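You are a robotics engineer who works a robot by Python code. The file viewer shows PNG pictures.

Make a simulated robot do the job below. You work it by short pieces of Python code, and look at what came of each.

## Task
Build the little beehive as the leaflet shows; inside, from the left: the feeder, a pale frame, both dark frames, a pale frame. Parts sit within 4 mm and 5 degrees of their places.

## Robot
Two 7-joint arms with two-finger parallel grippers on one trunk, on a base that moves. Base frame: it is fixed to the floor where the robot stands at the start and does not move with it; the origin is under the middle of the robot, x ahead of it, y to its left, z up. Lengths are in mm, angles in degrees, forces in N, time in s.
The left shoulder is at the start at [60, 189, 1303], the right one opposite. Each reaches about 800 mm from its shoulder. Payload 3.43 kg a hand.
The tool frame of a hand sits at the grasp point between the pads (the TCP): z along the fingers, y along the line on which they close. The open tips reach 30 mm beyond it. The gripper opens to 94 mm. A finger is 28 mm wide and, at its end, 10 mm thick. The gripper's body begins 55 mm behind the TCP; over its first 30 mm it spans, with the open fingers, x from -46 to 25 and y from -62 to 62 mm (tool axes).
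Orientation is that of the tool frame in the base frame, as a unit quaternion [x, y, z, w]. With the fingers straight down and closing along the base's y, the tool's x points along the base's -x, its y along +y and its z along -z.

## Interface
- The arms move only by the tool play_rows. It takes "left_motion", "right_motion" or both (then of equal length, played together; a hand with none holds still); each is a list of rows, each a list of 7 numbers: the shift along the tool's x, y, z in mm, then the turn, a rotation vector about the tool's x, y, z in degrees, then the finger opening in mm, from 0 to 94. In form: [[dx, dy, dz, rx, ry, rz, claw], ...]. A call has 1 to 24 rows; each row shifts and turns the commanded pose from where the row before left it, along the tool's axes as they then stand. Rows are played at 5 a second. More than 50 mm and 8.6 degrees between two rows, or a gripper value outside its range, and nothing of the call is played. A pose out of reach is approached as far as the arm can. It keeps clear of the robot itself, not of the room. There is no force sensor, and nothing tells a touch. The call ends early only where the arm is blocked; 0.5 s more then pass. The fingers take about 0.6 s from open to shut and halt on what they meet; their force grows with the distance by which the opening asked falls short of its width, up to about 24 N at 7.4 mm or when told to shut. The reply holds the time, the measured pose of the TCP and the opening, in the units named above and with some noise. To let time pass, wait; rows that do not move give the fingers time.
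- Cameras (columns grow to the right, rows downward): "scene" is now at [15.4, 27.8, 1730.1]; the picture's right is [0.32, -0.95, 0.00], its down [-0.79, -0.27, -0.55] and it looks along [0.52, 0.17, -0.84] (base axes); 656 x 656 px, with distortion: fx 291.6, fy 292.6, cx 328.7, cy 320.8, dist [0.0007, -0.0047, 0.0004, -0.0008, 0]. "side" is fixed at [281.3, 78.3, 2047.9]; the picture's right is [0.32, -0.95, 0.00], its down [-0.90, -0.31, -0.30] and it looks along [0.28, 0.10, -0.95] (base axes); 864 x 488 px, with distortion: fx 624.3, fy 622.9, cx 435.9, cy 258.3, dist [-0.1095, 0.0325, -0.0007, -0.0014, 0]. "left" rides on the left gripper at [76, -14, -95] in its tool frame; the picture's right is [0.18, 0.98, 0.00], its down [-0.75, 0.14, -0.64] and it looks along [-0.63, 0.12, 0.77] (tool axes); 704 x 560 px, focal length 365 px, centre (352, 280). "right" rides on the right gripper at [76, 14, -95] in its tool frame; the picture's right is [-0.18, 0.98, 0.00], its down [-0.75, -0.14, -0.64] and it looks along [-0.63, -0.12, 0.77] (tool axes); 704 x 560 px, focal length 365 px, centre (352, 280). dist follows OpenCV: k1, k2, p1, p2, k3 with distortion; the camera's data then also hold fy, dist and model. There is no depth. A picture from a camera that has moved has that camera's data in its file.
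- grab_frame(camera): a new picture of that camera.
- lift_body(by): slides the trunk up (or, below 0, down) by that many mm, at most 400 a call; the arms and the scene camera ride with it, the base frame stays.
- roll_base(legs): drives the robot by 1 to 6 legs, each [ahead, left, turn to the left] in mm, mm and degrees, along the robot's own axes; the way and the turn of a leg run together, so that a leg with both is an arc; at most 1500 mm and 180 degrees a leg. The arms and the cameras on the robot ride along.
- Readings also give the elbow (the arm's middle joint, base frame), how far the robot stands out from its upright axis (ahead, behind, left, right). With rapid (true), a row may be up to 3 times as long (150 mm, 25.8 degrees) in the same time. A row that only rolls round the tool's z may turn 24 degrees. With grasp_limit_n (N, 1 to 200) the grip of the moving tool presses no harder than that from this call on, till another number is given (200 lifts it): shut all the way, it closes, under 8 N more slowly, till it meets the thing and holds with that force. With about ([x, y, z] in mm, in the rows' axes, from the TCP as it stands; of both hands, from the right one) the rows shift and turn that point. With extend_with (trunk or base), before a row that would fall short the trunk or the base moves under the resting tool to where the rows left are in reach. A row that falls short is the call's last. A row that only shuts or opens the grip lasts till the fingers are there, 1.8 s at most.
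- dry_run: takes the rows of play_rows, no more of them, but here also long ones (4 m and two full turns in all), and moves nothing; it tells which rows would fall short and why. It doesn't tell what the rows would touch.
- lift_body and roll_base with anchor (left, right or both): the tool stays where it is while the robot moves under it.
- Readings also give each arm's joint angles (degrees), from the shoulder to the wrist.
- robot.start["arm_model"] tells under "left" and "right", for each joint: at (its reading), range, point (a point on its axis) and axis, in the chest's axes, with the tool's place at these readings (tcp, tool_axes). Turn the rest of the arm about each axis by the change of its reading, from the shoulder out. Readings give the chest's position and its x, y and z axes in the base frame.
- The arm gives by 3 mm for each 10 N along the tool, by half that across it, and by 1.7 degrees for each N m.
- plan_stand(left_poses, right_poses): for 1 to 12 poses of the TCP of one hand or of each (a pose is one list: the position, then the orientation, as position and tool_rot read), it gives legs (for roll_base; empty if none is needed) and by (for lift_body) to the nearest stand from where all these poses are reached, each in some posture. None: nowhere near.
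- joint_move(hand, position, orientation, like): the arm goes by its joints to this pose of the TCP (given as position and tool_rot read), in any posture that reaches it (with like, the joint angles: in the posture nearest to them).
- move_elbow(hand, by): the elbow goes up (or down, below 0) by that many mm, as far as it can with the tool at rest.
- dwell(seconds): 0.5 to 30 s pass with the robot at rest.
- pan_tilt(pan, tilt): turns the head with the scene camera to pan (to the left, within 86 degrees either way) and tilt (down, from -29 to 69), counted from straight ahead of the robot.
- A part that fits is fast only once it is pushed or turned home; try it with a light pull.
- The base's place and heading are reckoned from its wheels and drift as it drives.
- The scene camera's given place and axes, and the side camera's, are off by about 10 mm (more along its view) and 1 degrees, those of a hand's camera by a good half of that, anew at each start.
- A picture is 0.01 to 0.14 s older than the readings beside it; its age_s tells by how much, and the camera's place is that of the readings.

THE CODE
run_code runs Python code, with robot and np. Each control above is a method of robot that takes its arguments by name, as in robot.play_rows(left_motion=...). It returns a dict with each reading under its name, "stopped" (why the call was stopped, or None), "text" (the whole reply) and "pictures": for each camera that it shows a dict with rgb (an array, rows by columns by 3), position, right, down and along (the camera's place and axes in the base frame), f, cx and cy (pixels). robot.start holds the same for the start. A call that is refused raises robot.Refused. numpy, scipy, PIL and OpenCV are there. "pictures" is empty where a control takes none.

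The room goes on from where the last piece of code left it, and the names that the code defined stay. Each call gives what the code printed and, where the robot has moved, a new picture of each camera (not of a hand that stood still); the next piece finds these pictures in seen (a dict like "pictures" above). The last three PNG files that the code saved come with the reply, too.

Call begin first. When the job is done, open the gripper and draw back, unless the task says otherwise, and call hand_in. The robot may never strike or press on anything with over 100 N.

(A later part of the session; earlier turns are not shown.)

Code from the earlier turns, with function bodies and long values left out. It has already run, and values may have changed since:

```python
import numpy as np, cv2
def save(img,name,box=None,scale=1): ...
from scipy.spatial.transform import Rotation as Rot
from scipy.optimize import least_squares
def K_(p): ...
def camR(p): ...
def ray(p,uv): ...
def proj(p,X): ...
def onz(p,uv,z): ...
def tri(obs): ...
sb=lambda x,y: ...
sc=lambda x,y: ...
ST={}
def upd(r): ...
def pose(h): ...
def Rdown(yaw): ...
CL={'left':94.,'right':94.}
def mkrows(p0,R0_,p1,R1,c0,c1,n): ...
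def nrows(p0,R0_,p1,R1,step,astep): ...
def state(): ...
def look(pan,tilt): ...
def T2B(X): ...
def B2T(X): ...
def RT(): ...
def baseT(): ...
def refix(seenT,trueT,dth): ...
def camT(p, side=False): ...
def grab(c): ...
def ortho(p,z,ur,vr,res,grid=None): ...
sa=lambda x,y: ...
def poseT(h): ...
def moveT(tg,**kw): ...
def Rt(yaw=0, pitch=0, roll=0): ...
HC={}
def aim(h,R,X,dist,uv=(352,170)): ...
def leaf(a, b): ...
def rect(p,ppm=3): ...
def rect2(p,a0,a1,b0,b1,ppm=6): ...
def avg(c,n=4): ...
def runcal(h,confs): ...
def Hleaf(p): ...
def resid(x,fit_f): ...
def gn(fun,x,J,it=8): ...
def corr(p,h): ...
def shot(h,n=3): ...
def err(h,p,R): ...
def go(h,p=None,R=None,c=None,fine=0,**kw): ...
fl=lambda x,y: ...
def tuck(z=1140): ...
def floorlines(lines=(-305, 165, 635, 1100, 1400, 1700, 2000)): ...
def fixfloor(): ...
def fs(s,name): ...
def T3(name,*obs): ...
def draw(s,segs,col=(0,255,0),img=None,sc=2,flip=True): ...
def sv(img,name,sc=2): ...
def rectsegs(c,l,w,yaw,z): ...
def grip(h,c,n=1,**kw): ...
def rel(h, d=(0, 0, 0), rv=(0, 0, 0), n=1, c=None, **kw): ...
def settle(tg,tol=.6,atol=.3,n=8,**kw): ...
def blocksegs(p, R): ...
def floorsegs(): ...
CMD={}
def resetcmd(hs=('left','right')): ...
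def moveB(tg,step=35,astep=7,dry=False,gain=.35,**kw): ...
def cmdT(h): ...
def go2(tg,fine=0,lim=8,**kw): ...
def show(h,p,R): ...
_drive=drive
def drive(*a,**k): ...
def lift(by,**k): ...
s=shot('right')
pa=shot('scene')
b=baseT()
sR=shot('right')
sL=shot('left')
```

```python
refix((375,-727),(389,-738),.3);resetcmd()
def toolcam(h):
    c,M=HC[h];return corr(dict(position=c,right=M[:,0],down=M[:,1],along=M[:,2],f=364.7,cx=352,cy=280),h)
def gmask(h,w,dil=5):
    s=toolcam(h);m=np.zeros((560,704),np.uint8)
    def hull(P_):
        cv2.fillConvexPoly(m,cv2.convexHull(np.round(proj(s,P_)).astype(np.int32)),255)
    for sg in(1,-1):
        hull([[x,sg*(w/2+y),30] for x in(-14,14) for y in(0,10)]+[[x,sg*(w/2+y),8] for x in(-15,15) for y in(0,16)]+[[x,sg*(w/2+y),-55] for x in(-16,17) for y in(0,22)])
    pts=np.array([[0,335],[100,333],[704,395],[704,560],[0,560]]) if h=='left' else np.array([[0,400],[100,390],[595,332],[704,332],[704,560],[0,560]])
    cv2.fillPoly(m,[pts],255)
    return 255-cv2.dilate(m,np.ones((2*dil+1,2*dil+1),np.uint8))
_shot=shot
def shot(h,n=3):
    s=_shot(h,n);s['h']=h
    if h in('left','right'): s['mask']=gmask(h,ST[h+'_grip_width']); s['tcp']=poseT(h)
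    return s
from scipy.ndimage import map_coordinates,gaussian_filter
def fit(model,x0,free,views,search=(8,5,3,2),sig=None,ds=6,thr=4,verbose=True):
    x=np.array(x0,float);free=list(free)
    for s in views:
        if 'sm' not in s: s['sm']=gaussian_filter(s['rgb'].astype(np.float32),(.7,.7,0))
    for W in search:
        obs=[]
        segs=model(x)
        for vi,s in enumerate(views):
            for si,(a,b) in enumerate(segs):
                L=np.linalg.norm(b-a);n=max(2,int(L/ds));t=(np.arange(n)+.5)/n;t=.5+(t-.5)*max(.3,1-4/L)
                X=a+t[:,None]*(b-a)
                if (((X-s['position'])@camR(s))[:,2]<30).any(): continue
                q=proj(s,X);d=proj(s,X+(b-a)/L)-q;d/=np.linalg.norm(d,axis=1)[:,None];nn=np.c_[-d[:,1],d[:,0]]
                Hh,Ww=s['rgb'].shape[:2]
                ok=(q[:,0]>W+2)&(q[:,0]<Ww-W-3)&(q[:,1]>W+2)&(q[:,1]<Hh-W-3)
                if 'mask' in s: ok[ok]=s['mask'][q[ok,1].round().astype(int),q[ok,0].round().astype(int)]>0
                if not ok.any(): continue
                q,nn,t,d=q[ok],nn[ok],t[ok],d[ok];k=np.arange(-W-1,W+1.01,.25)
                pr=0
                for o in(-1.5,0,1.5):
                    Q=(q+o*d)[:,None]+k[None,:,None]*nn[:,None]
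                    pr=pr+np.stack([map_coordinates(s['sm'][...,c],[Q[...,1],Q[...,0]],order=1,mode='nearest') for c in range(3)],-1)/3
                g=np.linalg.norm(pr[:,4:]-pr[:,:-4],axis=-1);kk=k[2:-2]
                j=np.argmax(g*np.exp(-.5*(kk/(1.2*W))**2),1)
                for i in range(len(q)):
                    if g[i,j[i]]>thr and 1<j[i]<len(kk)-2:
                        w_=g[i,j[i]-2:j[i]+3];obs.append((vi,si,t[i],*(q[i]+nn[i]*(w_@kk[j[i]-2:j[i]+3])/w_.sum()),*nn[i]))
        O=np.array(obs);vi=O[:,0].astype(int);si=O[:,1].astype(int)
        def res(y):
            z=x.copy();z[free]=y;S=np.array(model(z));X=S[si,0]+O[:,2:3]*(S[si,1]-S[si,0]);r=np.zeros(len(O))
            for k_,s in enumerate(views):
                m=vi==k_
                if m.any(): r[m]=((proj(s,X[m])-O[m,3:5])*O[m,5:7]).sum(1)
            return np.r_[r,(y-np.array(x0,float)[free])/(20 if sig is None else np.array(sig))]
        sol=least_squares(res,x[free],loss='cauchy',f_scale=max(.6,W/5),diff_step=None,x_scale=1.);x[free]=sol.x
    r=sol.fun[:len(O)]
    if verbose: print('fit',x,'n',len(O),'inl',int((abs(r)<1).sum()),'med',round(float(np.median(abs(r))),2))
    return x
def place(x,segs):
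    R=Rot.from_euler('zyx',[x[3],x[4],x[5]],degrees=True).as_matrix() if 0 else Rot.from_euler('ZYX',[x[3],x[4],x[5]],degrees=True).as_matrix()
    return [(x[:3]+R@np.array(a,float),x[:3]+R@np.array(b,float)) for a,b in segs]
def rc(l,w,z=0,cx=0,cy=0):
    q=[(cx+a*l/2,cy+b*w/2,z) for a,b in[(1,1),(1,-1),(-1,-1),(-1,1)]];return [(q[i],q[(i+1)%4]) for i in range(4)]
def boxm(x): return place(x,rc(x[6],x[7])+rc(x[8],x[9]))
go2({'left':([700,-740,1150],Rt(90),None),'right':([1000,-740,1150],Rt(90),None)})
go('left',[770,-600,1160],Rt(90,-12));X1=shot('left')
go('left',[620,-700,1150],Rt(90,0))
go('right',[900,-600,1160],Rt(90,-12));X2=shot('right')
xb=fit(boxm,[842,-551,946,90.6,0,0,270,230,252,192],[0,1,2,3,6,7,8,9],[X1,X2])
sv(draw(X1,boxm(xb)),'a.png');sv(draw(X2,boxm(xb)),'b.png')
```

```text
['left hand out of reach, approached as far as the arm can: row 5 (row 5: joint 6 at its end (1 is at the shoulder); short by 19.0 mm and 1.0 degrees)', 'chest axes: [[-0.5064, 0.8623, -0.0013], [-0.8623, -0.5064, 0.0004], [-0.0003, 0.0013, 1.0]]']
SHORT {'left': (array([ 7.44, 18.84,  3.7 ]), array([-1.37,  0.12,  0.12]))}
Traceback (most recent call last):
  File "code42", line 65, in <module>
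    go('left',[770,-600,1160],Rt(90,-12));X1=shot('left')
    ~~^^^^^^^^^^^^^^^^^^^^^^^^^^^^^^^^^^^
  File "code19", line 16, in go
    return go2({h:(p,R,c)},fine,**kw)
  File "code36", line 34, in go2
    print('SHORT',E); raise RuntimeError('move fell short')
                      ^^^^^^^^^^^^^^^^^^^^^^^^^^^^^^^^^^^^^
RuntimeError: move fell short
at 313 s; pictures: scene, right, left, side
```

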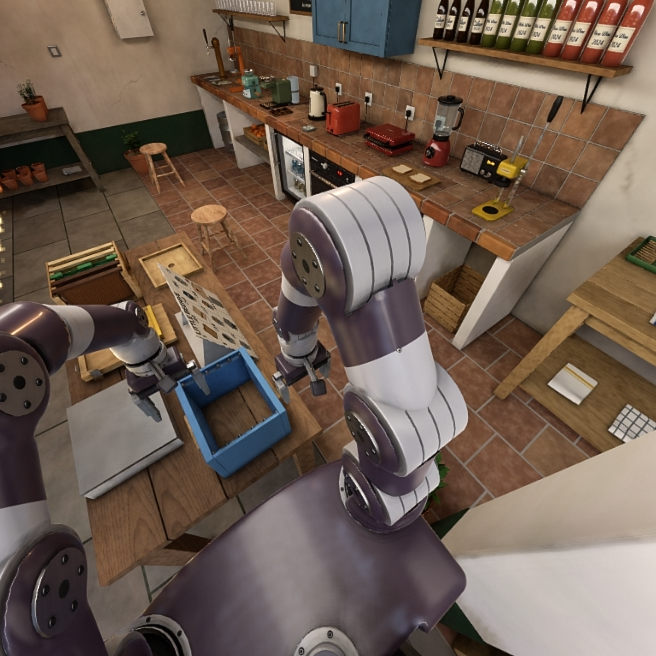

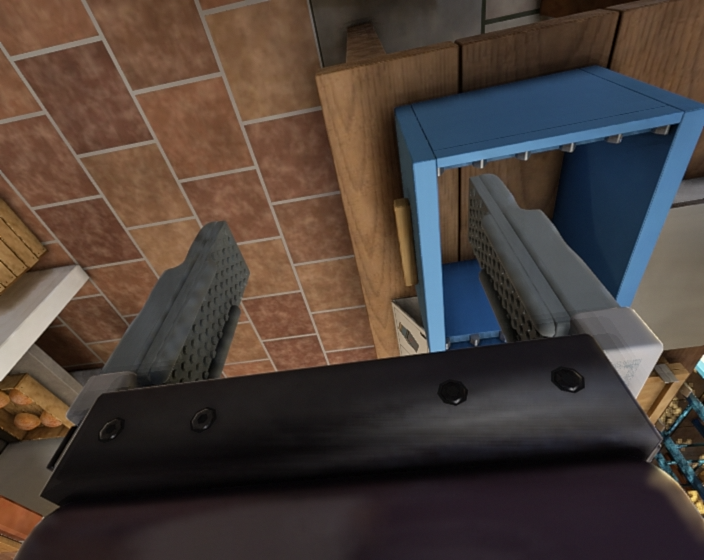

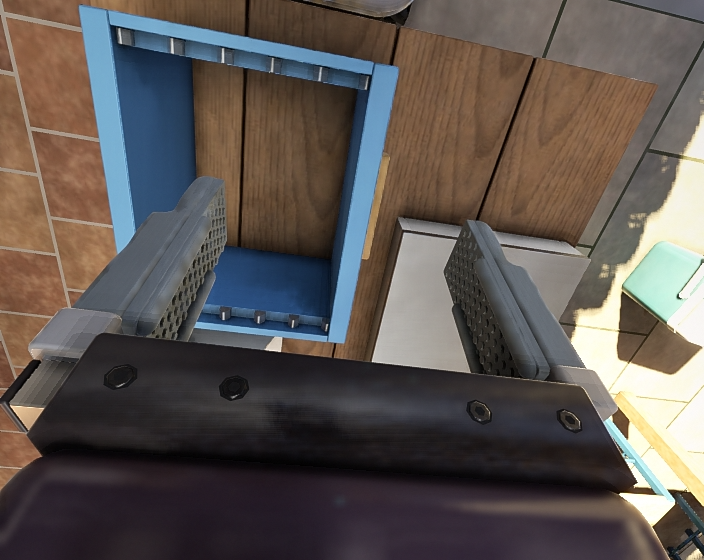

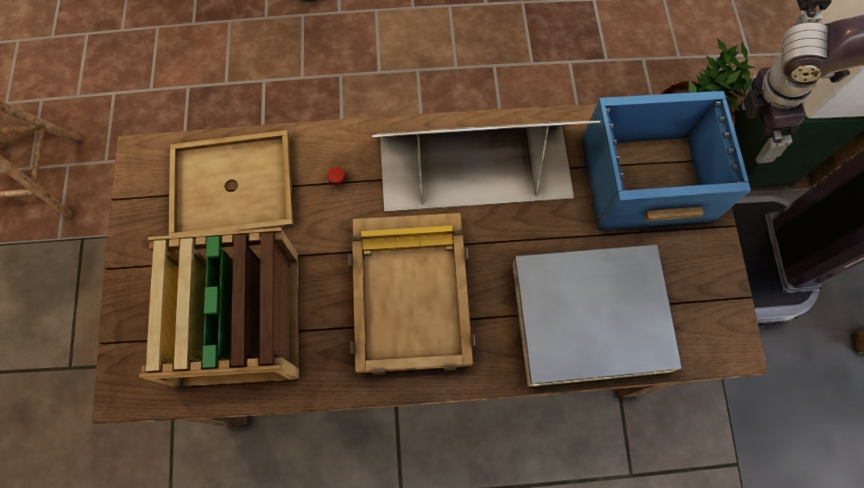

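```python
def check(tg):
    S={}
    n=1
    for h,(p,R,c) in tg.items():
        p0,R0_=CMD[h];S[h]=(p0,R0_,T2B(p),RT()*R,CL[h],CL[h] if c is None else c);n=max(n,nrows(*S[h][:4],35,7))
    if n<2: return True,''
    t=robot.dry_run(**{h+'_motion':mkrows(*S[h],min(n,24)) for h in S})['text']
    return 'every row is in reach' in t,t
_go2=go2
def go2(tg,fine=0,lim=8,**kw):
    tg={h:(cmdT(h)[0] if p is None else np.array(p,float),cmdT(h)[1] if R is None else R,c) for h,(p,R,c) in tg.items()}
    if not kw.get('dry'):
        ok,t=check(tg)
        if not ok: raise RuntimeError('dry run: '+t)
    return _go2(tg,fine,lim,**kw)
X1=shot('left')
go('left',[620,-700,1150],Rt(90,0))
go('right',[880,-630,1130],Rt(90,-8));X2=shot('right')
xb=fit(boxm,[842,-551,946,90.6,0,0,270,230,252,192],[0,1,2,3,6,7,8,9],[X1,X2])
sv(draw(X1,boxm(xb)),'a.png');sv(draw(X2,boxm(xb)),'b.png')
save(np.hstack([ortho(X1,xb[2]-6,(700,980),(-700,-400),.4,20),ortho(X2,xb[2]-6,(700,980),(-700,-400),.4,20)]),'c.png')
```

```text
fit [ 841.84 -552.92  944.82   90.65    0.      0.    273.78  232.06  256.57  193.  ] n 485 inl 474 med 0.24
at 317 s; pictures: scene, right, left, side, a.png, b.png, c.png
```

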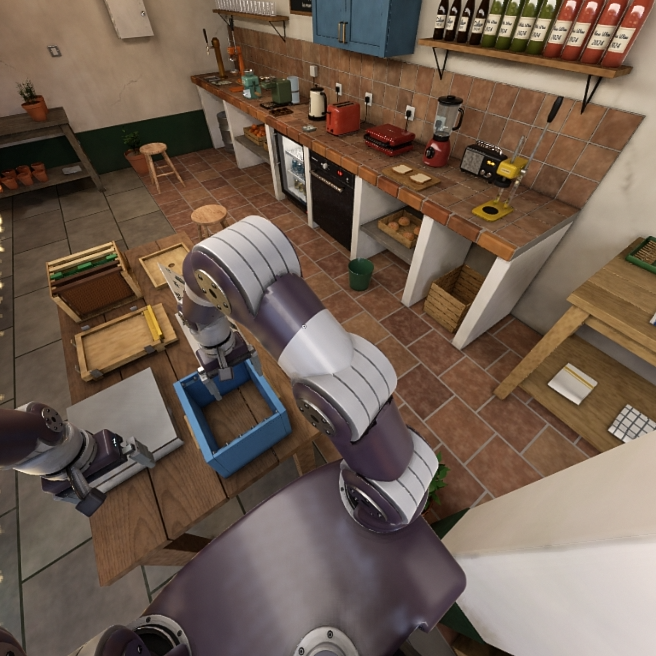

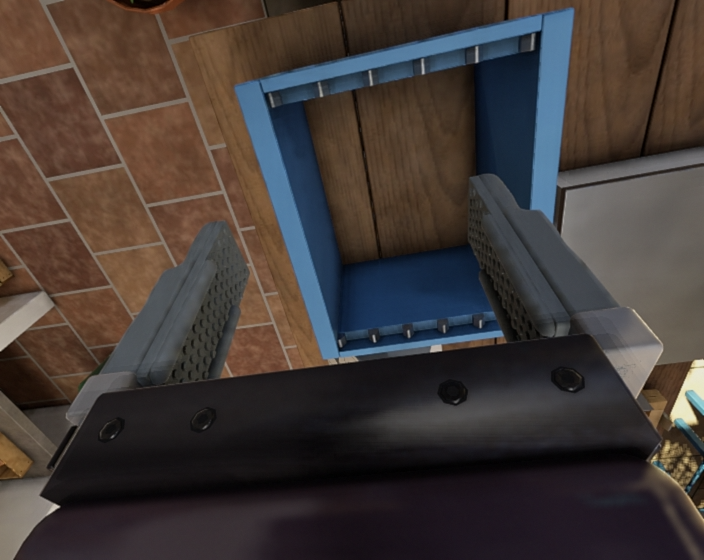

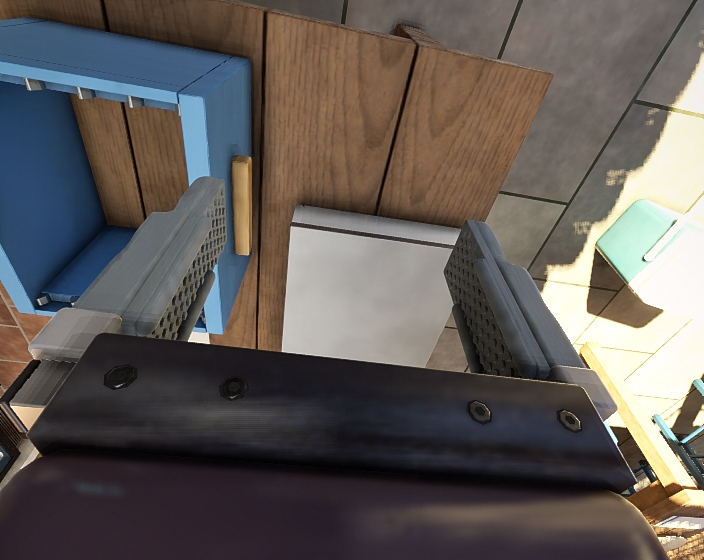

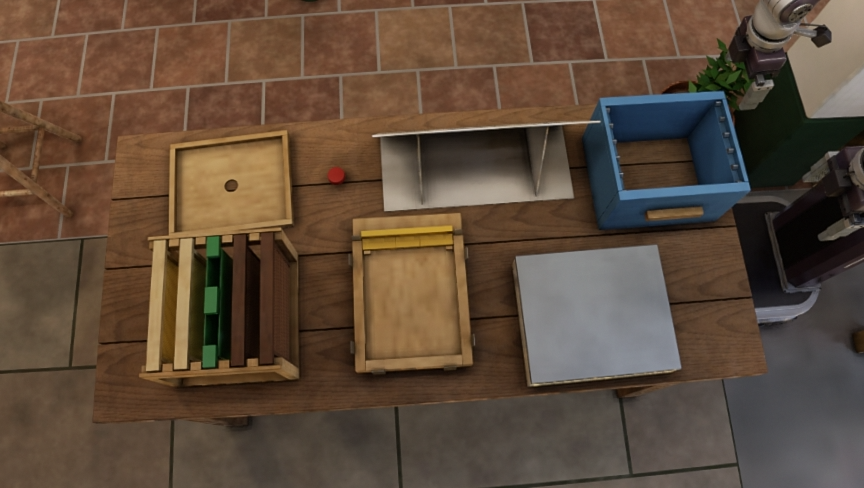

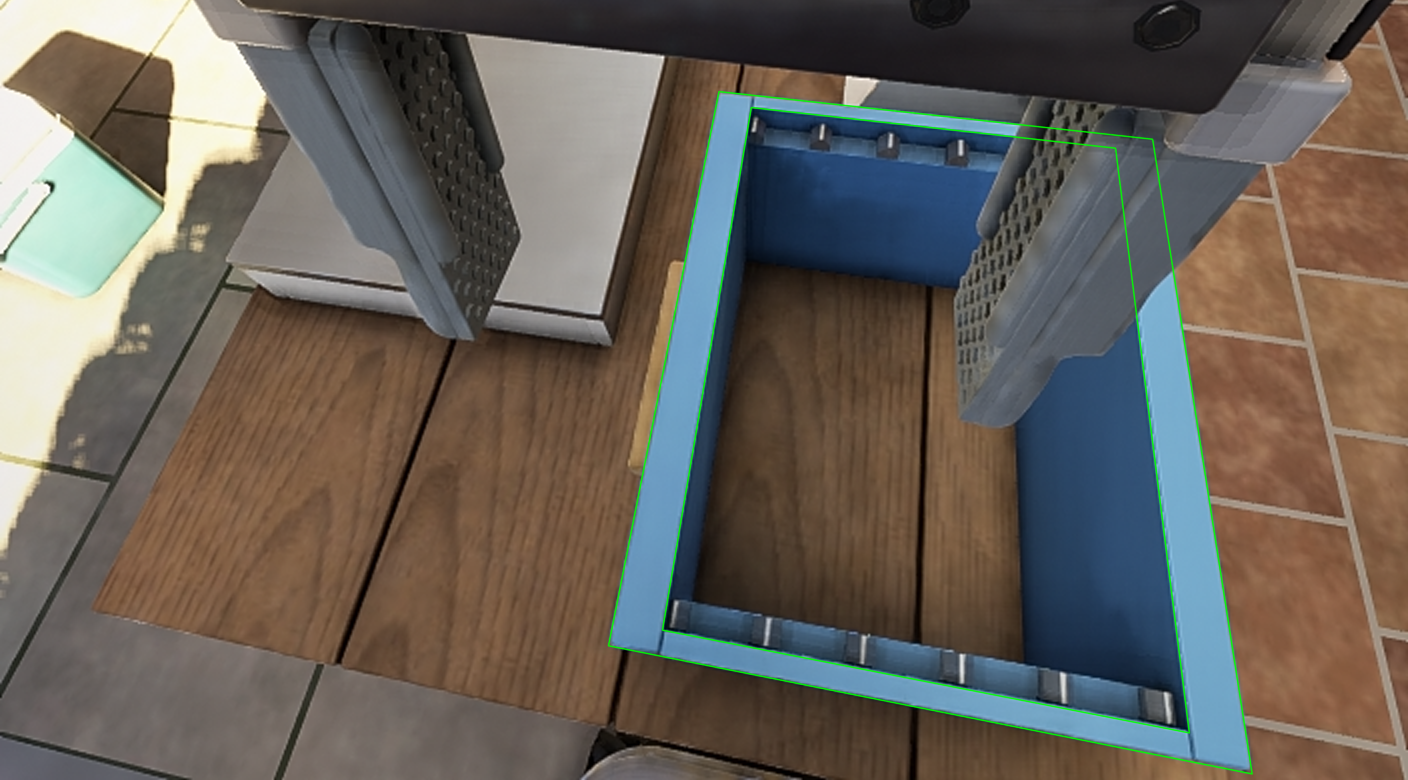

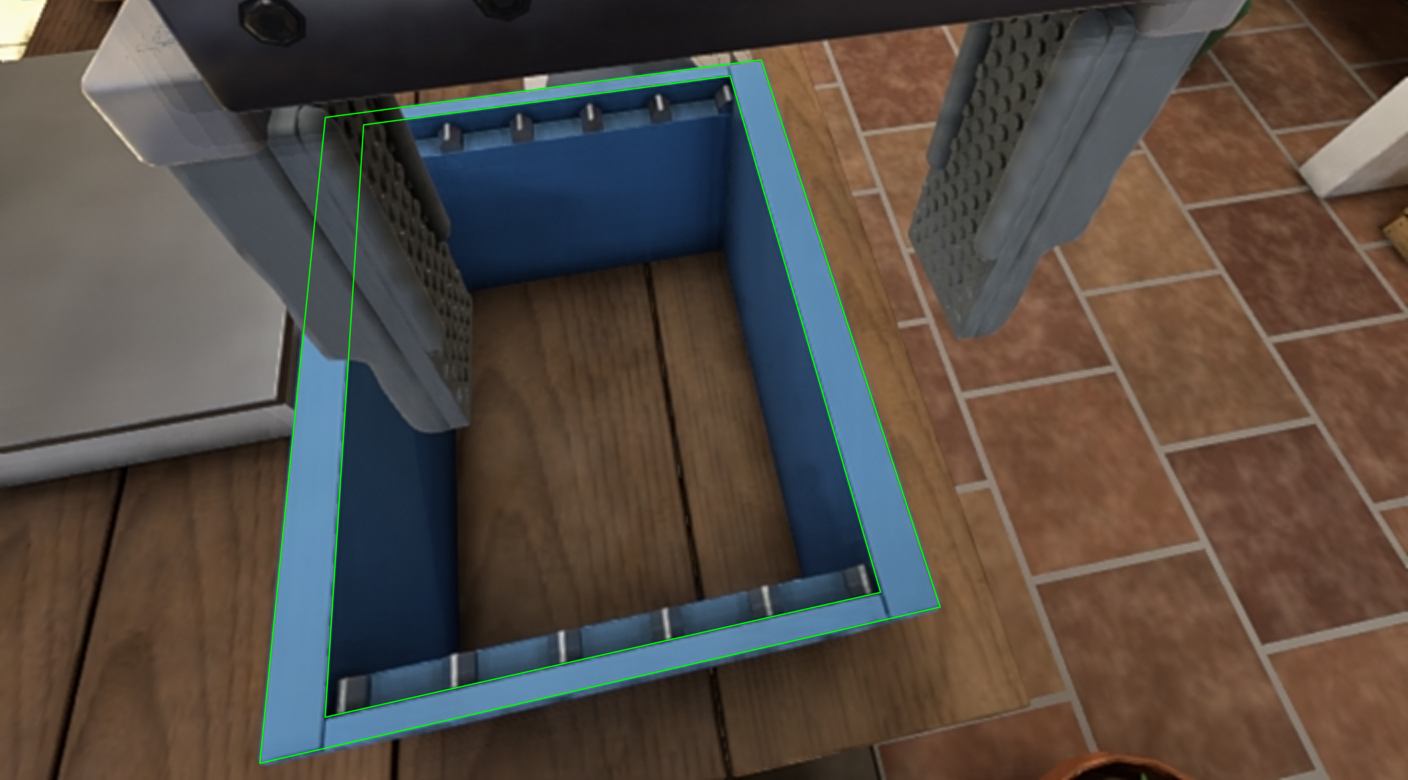

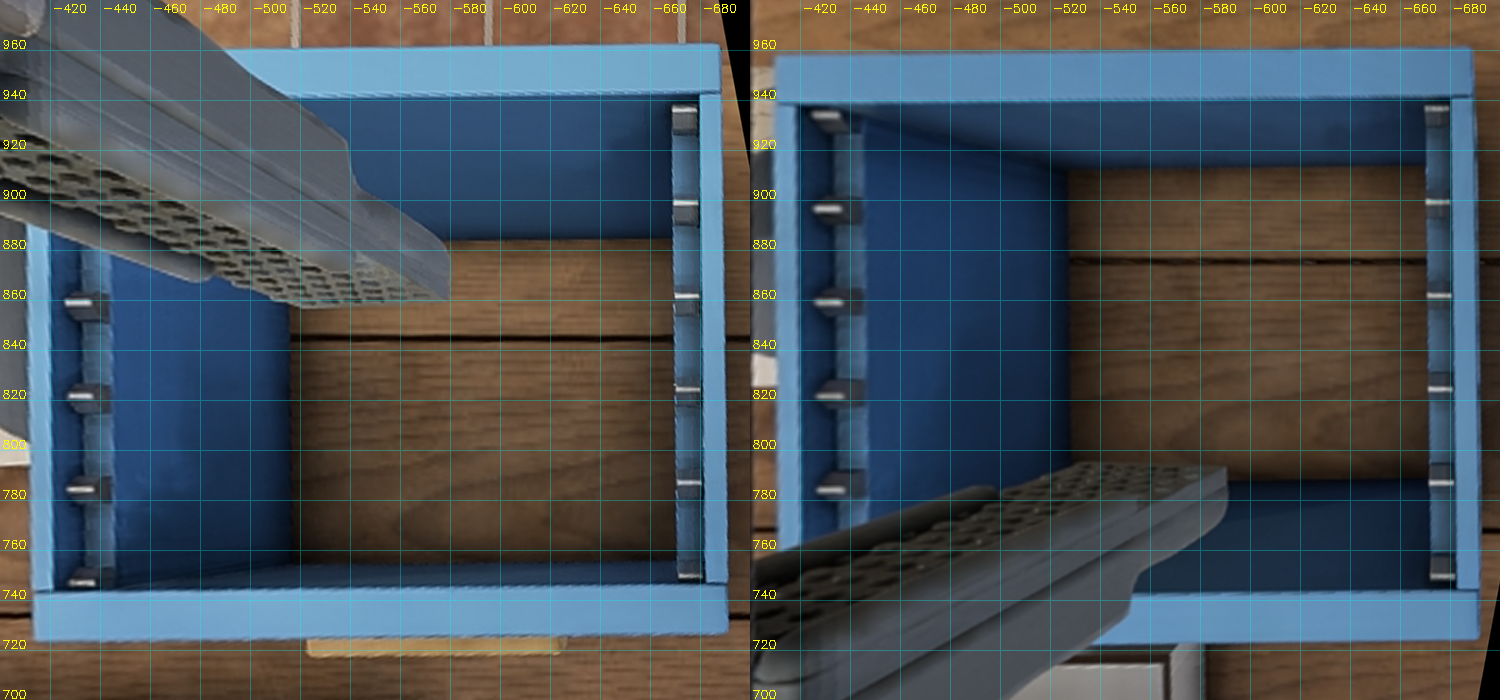

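```python
def boxgrasp(x,dz,half=106.2):
    R=Rot.from_euler('z',x[3],degrees=True)
    return {'left':(x[:3]+R.apply([0,half,dz]),Rt(x[3]),None),'right':(x[:3]+R.apply([0,-half,dz]),Rt(x[3]),None)}
CL['left']=CL['right']=54.
go2(boxgrasp(xb,130))
go2(boxgrasp(xb,55),fine=1)
X3=shot('left');X4=shot('right')
xb2=fit(boxm,xb,[0,1,2,3],[X3,X4])
sv(draw(X3,boxm(xb2)),'a.png');sv(draw(X4,boxm(xb2)),'b.png');state()
```

```text
fit [ 840.69 -551.46  938.8    90.56    0.      0.    273.78  232.06  256.57  193.  ] n 126 inl 101 med 0.45
left B [1116.4 -249.4  999.7] T [ 733.58 -555.5   999.7 ] grip 54.0 j [-15.7, 52.3, 15.0, 82.3, -0.4, 30.3, 16.9]
right B [1297.9 -136.2  998. ] T [ 947.44 -551.08  998.  ] grip 54.0 j [-5.6, 51.8, 14.0, 86.0, 0.1, 28.0, 4.5]
base [1425.6, -644.0, 120.4] T [  797.4  -1052.74] out [550.0, 257.0, 269.0, 261.0] trunk [-868.0, 122.0] t 321.7
at 322 s; pictures: scene, right, left, side, a.png, b.png
```

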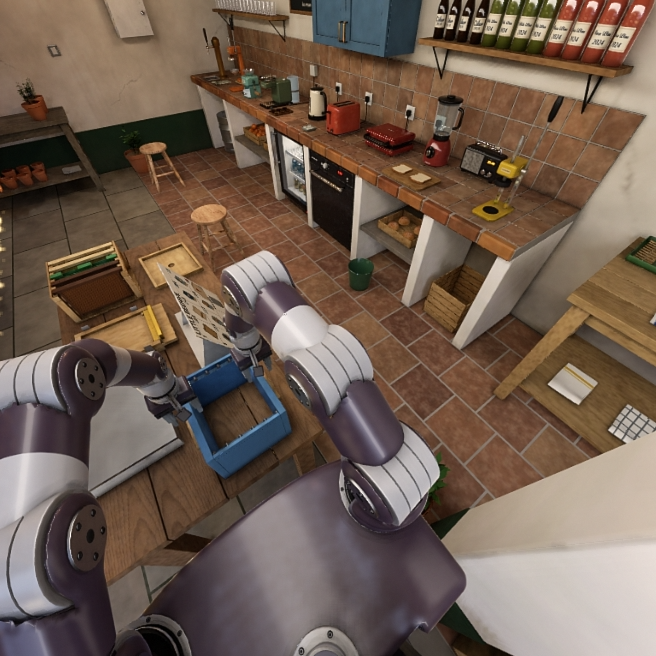

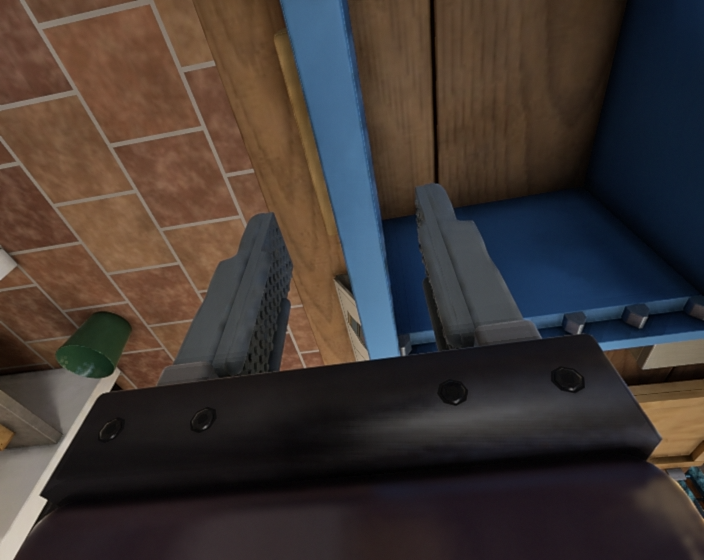

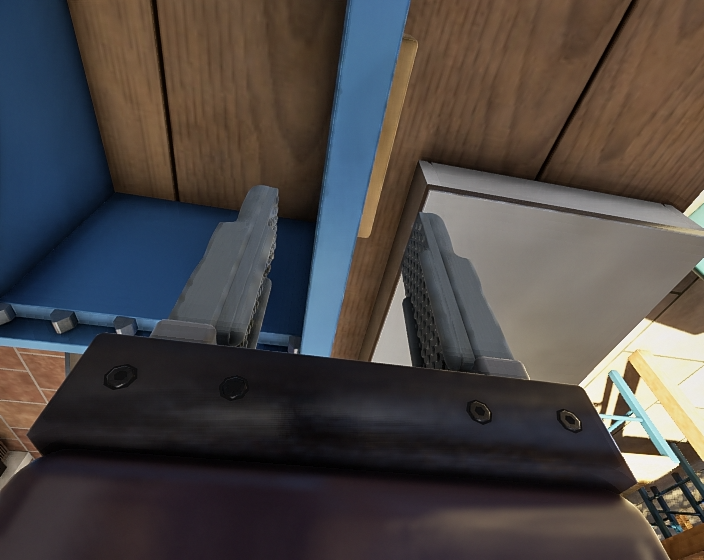

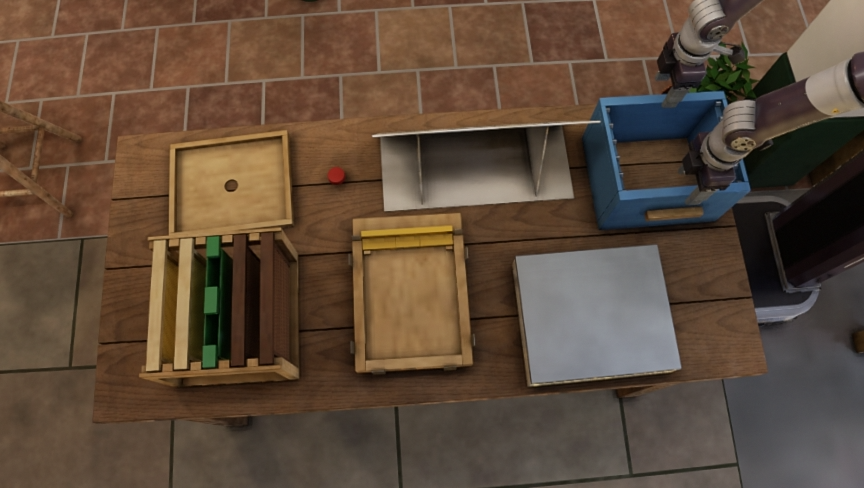

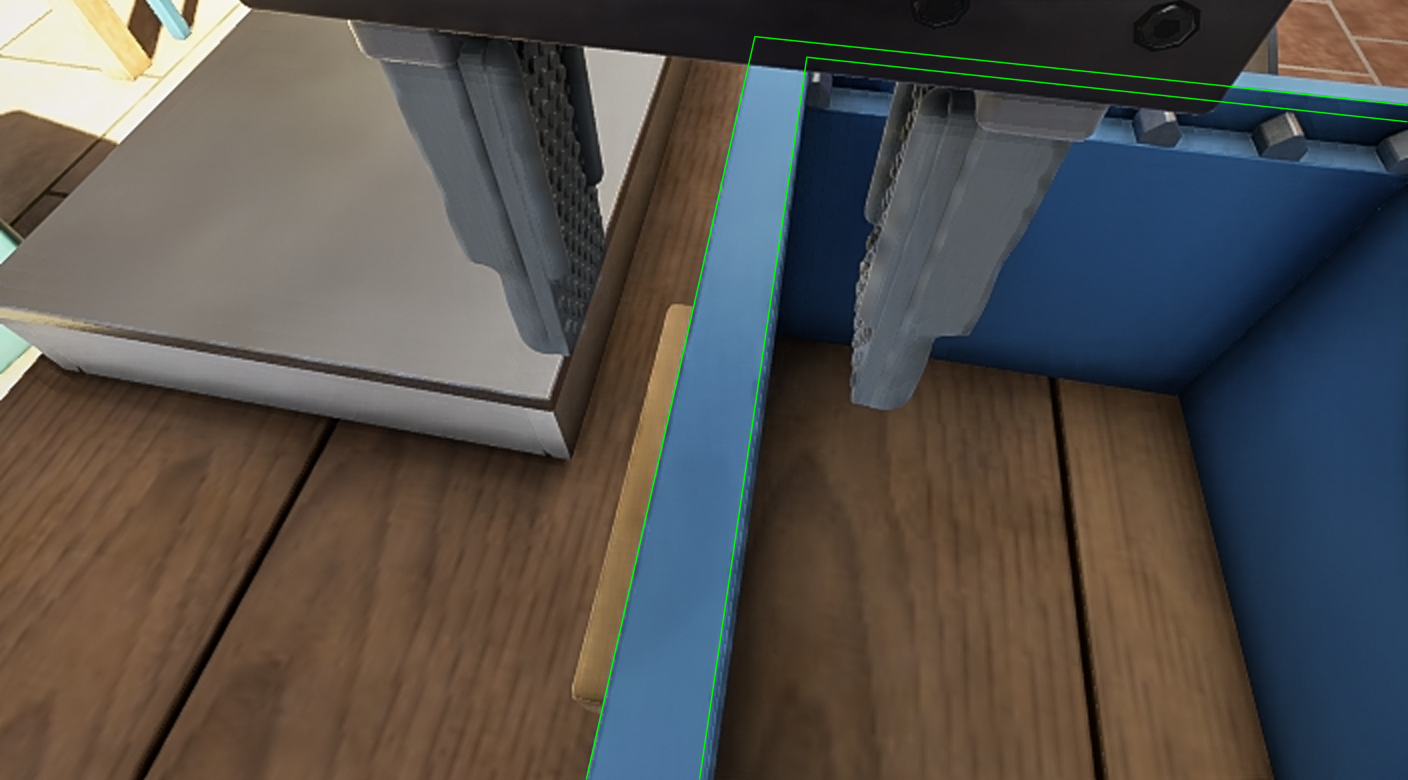

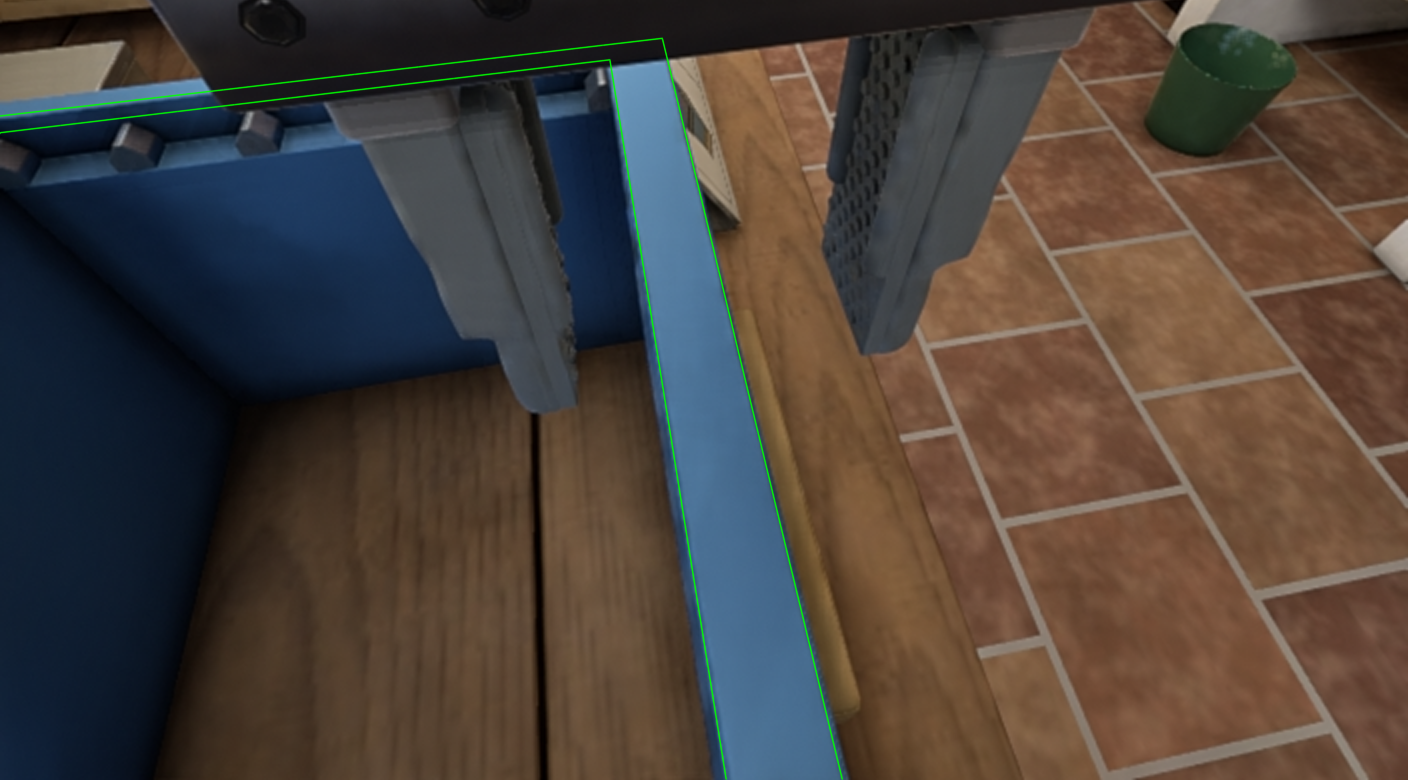

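```python
tg=boxgrasp(xb,-10)
go2(tg,fine=3,step=15)
for h in tg: show(h,*tg[h][:2])
grip(['left','right'],0,3)
for h in tg: show(h,*tg[h][:2])
G0={h:poseT(h) for h in tg}
Y0=[shot('left'),shot('right')]
tg=boxgrasp(xb,15);tg={h:(p,R,0) for h,(p,R,c) in tg.items()}
go2(tg,step=6,gain=0)
for h in tg: show(h,*tg[h][:2])
Y1=[shot('left'),shot('right')]
save(np.vstack([np.hstack([s['rgb'][:400][::-1,::-1] for s in Y]) for Y in(Y0,Y1)]),'a.png')
look(0,60)
```

```text
left off [-0.44  1.14 -0.12] deg [-0.24 -0.27 -0.08] grip 54.0
right off [-0.12  0.25  0.78] deg [-0.34 -0.33  0.02] grip 54.0
grip [24.5, 24.6]
left off [1.31 0.56 1.28] deg [ 0.04  0.16 -0.08] grip 24.5
right off [-0.63 -1.19  0.88] deg [ 0.06 -0.1   0.02] grip 24.6
left off [ 1.42 -1.01 -3.52] deg [-0.    0.    0.28] grip 24.5
right off [-1.47 -1.04 -2.92] deg [-0.    0.    0.08] grip 24.6
at 329 s; pictures: scene, right, left, side, a.png
```

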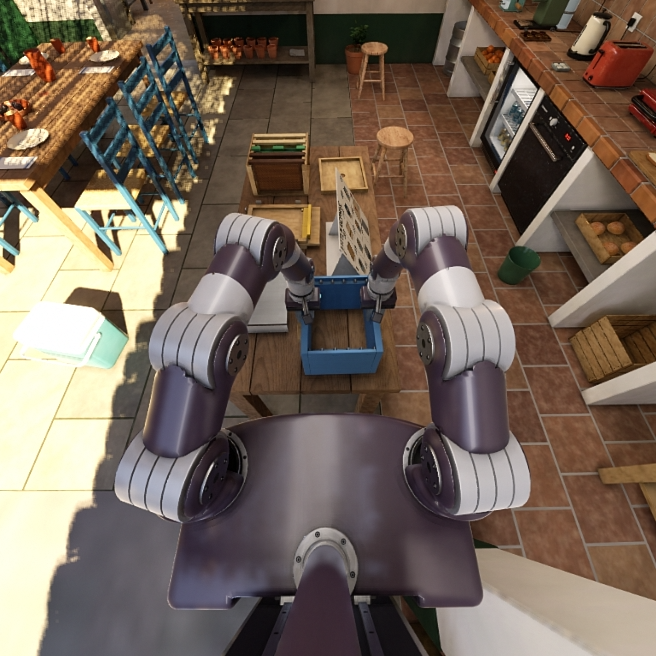

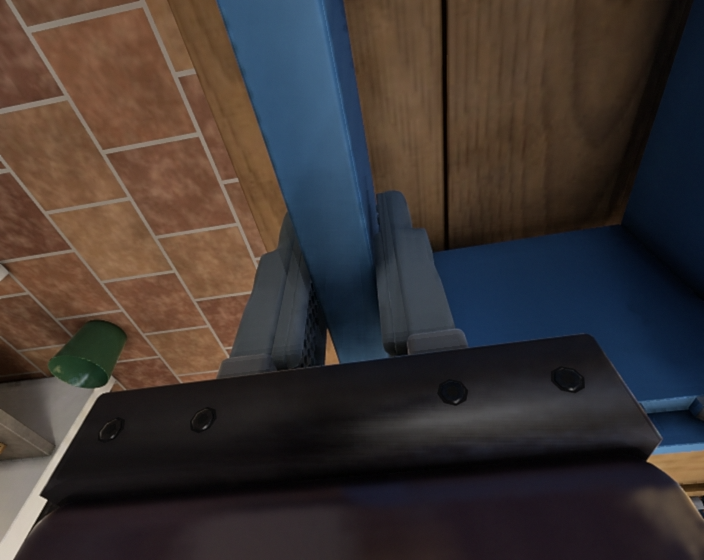

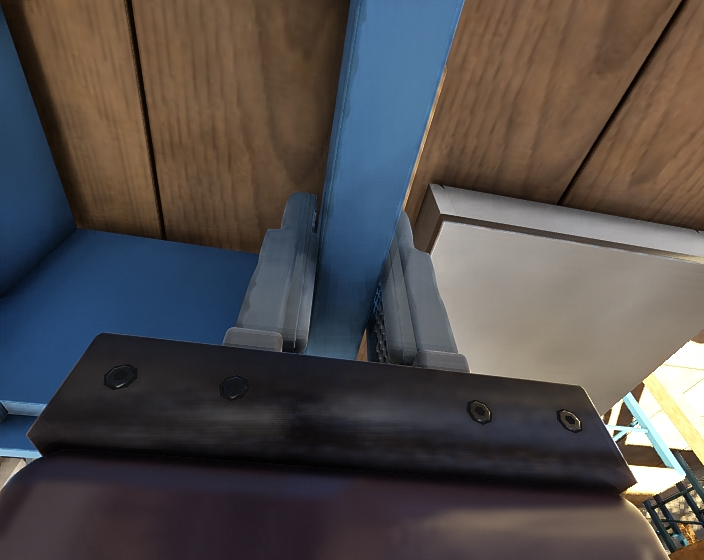

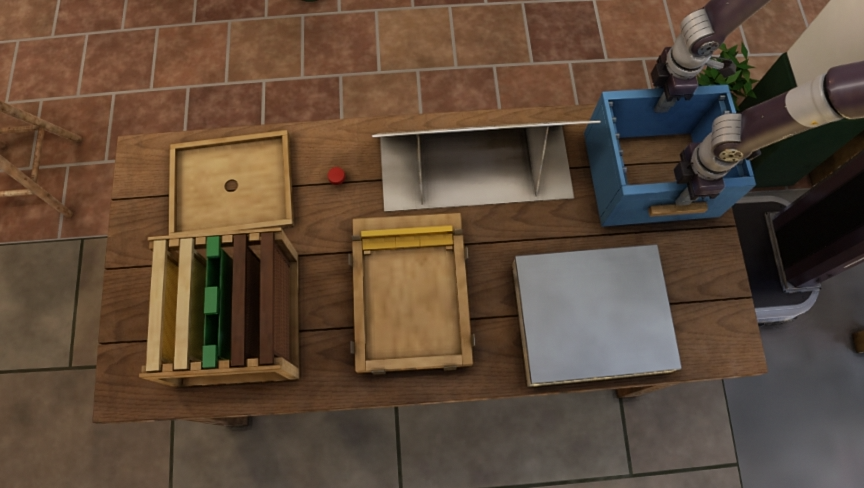

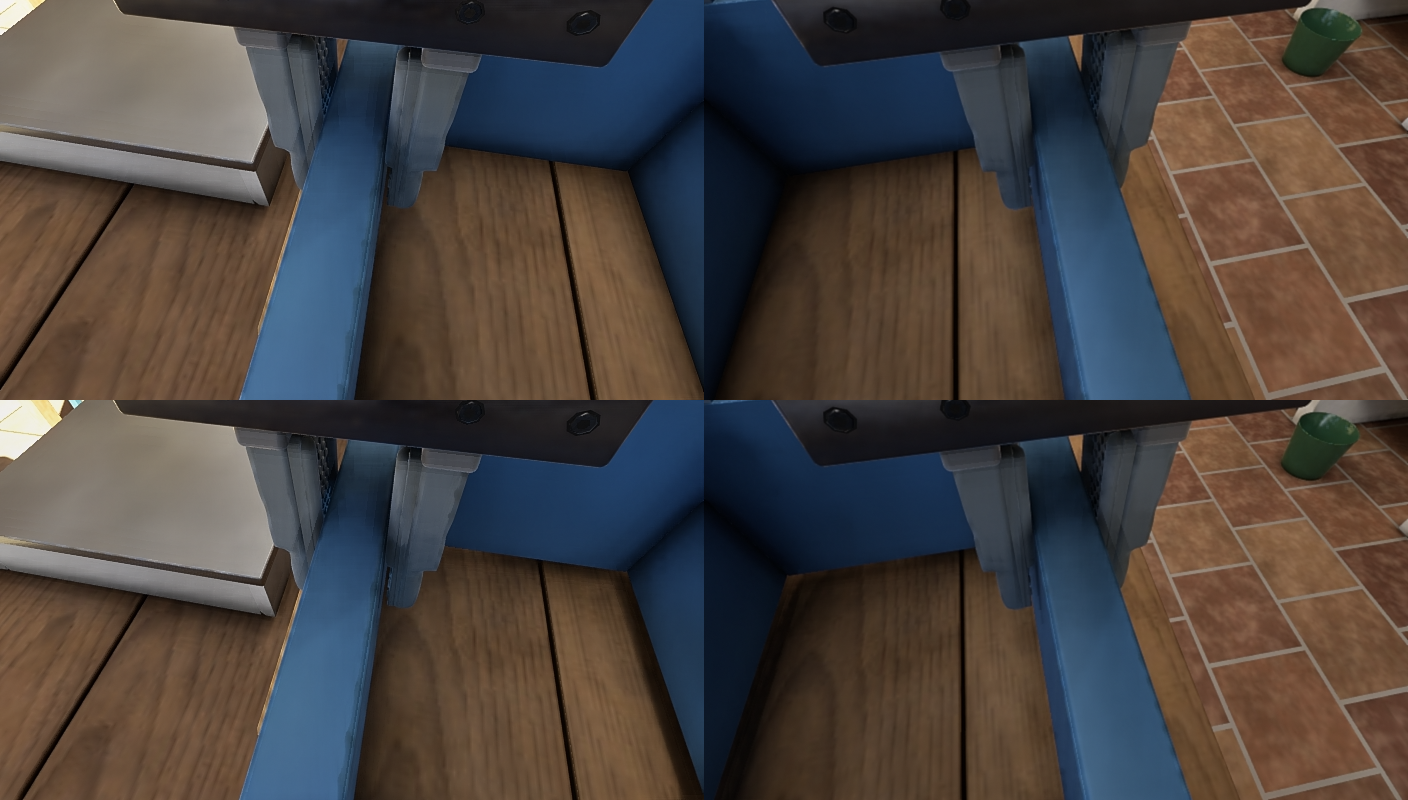

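```python
Rx=Rot.from_euler('z',xb[3],degrees=True)
REL={h:(G0[h][1].inv().apply(xb[:3]-G0[h][0]),G0[h][1].inv()*Rx) for h in G0}
def held():
    ps=[];ys=[];H={h:poseT(h) for h in REL}
    c=np.mean([H[h][0]+H[h][1].apply(np.array([REL[h][0][0],0,REL[h][0][2]])) for h in REL],0)
    d=H['left'][0]-H['right'][0];d0=Rx.inv().apply(G0['left'][0]-G0['right'][0])
    yaw=np.degrees(np.arctan2(-d[0],d[1])-np.arctan2(-d0[0],d0[1]))
    off=Rx.inv().apply(xb[:3]-(G0['left'][0]+G0['right'][0])/2)
    c=c+Rot.from_euler('z',yaw,degrees=True).apply([0,off[1],0])
    return np.r_[c,yaw,0,np.degrees(np.arctan2(d[2],np.hypot(d[0],d[1]))-np.arctan2(d0[2],np.hypot(d0[0],d0[1])))]
def both(d=(0,0,0),yaw=0,step=20,astep=3,roll=0,**kw):
    C={h:cmdT(h) for h in('left','right')};c=(C['left'][0]+C['right'][0])/2;Rz=Rot.from_euler('z',yaw,degrees=True)
    tg={h:(c+np.array(d,float)+Rz.apply(C[h][0]-c),Rz*C[h][1],None) for h in C}
    kw.setdefault('gain',0);kw.setdefault('lim',12)
    return go2(tg,step=step,astep=astep,**kw)
print(held())
both((0,-30,40));both((-35,-70,60))
print(held());state()
def carry(*a,**k):
    # drive, keeping the commanded poses' offset from the measured ones
    off={h:(pose(h)[1].inv().apply(CMD[h][0]-pose(h)[0]),pose(h)[1].inv()*CMD[h][1]) for h in CMD}
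    r=_drive(*a,**k)
    for h in CMD: p,R=pose(h);CMD[h]=(p+R.apply(off[h][0]),R*off[h][1])
    return r
carry(40,-1060,90)
Y2=[shot('left'),shot('right')]
save(np.vstack([np.hstack([s['rgb'][:400][::-1,::-1] for s in Y]) for Y in(Y1,Y2)]),'a.png');state()
```

```text
[ 841.65 -553.24  965.46   91.1     0.     -0.27]
[ 806.14 -654.95 1066.11   90.96    0.     -0.46]
left B [1139.8 -352.7 1056.3] T [ 700.84 -656.23 1056.3 ] grip 24.5 j [-15.2, 28.4, 23.4, 108.4, -0.5, 19.3, 16.8]
right B [1320.4 -243.1 1057.6] T [ 912.09 -654.45 1057.6 ] grip 24.6 j [-12.8, 29.9, 21.0, 109.4, 0.0, 19.6, 11.7]
base [1425.6, -644.0, 120.4] T [  797.4  -1052.74] out [449.0, 257.0, 270.0, 267.0] trunk [-868.0, 122.0] t 331.4
base T [   48.04 -1060.72    90.73]
left B [ 494.1 -750.  1056.7] T [ -57.22 -667.3  1056.7 ] grip 24.5 j [-15.2, 28.4, 23.4, 108.4, -0.8, 19.4, 17.2]
right B [ 671.1 -635.9 1054.9] T [ 153.24 -659.81 1054.9 ] grip 24.6 j [-12.8, 29.9, 21.0, 109.5, 0.1, 19.4, 11.6]
base [785.8, -1034.2, 121.5] T [   48.04 -1060.72] out [450.0, 257.0, 270.0, 267.0] trunk [-868.0, 122.0] t 335.9
at 336 s; pictures: scene, right, left, side, a.png
```

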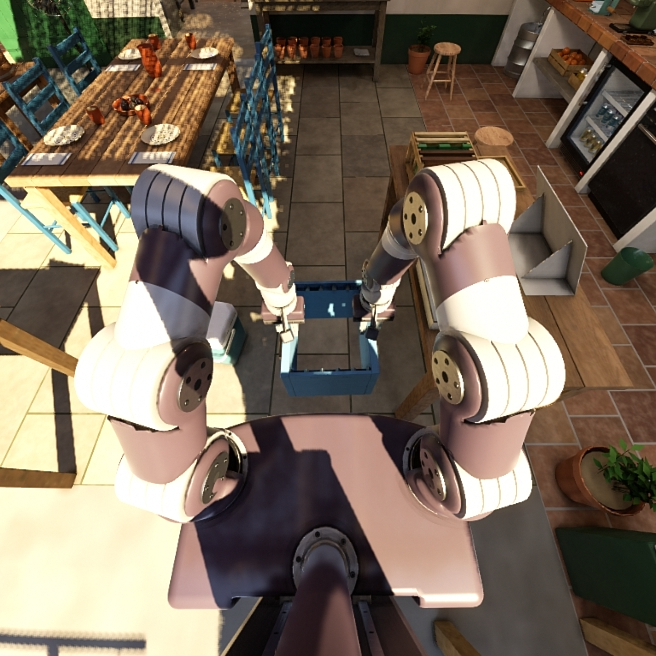

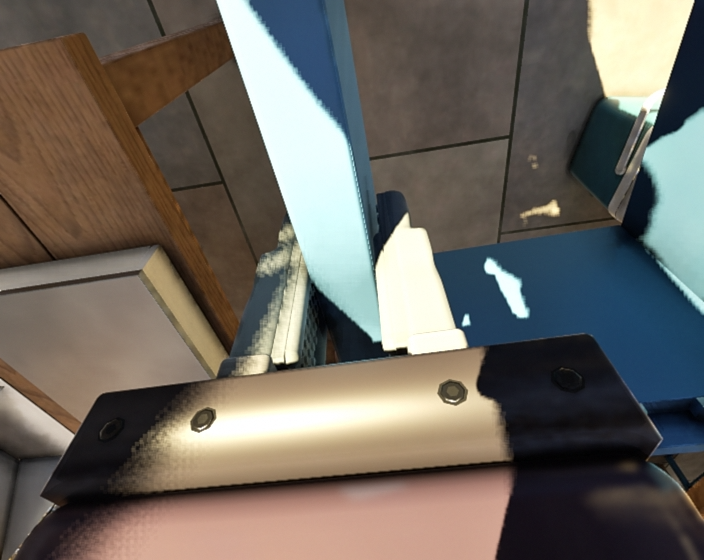

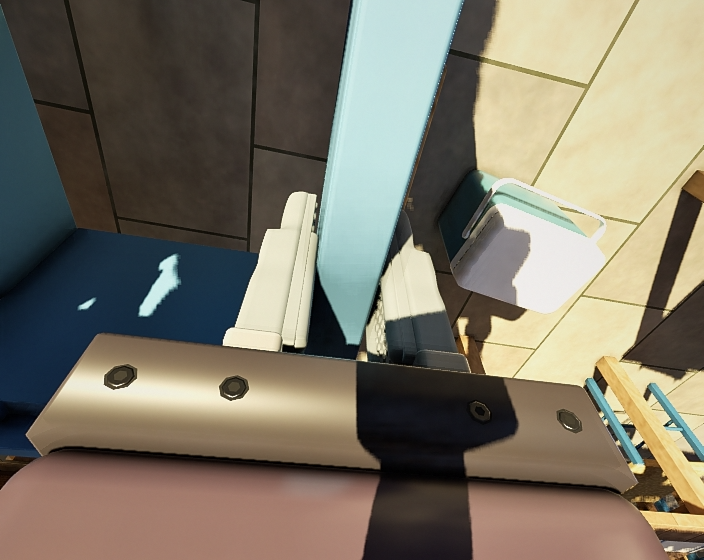

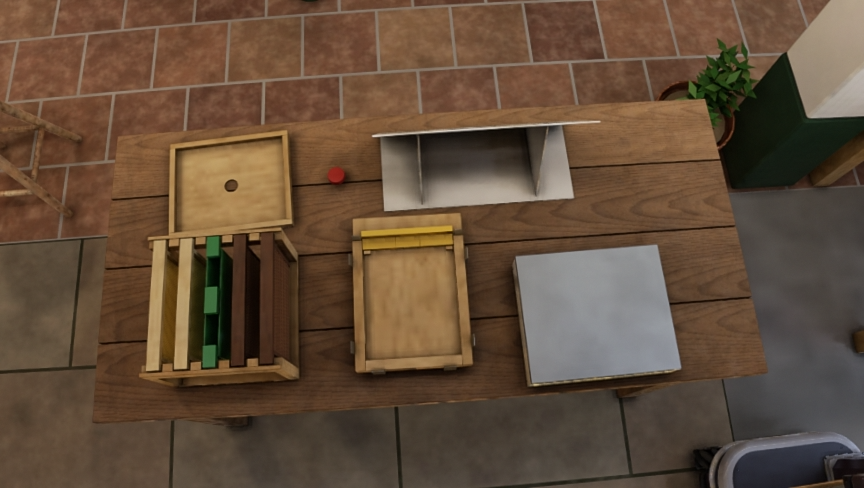

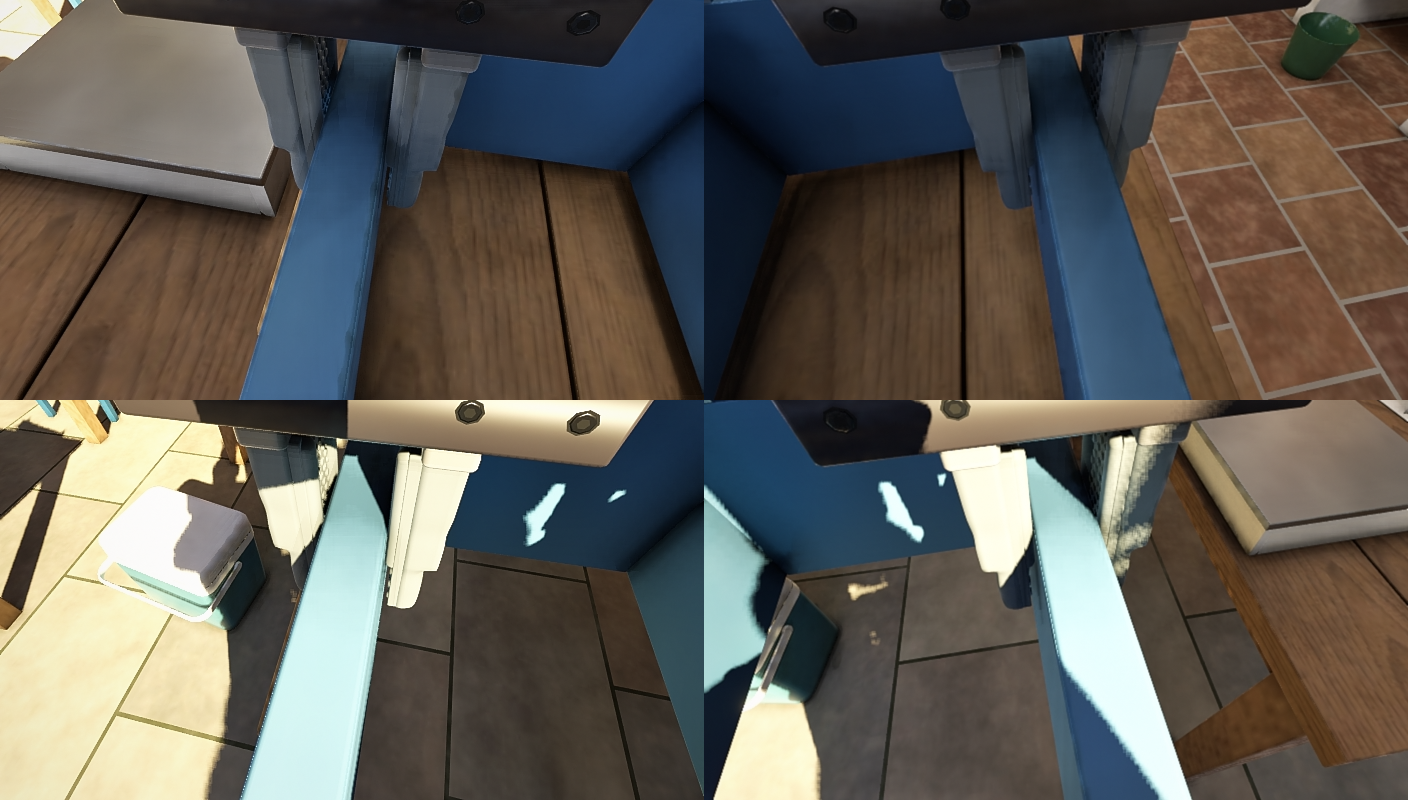

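```python
def rebase(f):
    C={h:CMD[h] for h in CMD};f()   # CMD is kept in the wheel frame, so a refix does not touch it
carry(40,-1060,0)
sR=shot('right');sL=shot('left')
save(np.hstack([ortho(sL,775,(250,850),(-1100,-400),1,50),ortho(sR,0,(0,1500),(-2000,-250),2.5,100)]),'a.png')
fixfloor()
carry(30,-500,0)
sR=shot('right');sL=shot('left')
save(np.hstack([ortho(sL,775,(250,850),(-800,-100),1,50),ortho(sR,775,(250,850),(-900,-200),1,50)]),'b.png');print(held())
```

```text
base T [   43.33 -1061.41     2.63]
angle 1.5950801929041063 n 41 du [ -3. -15.  -9. -63. -79.  -2.  -1. -13. -15.  -9. -19.]
fixed [   30.72 -1061.41     1.04]
base T [  21.79 -510.57    0.94]
[ 423.23 -516.68 1066.66    2.18    0.      0.  ]
at 344 s; pictures: scene, right, left, side, a.png, b.png
```

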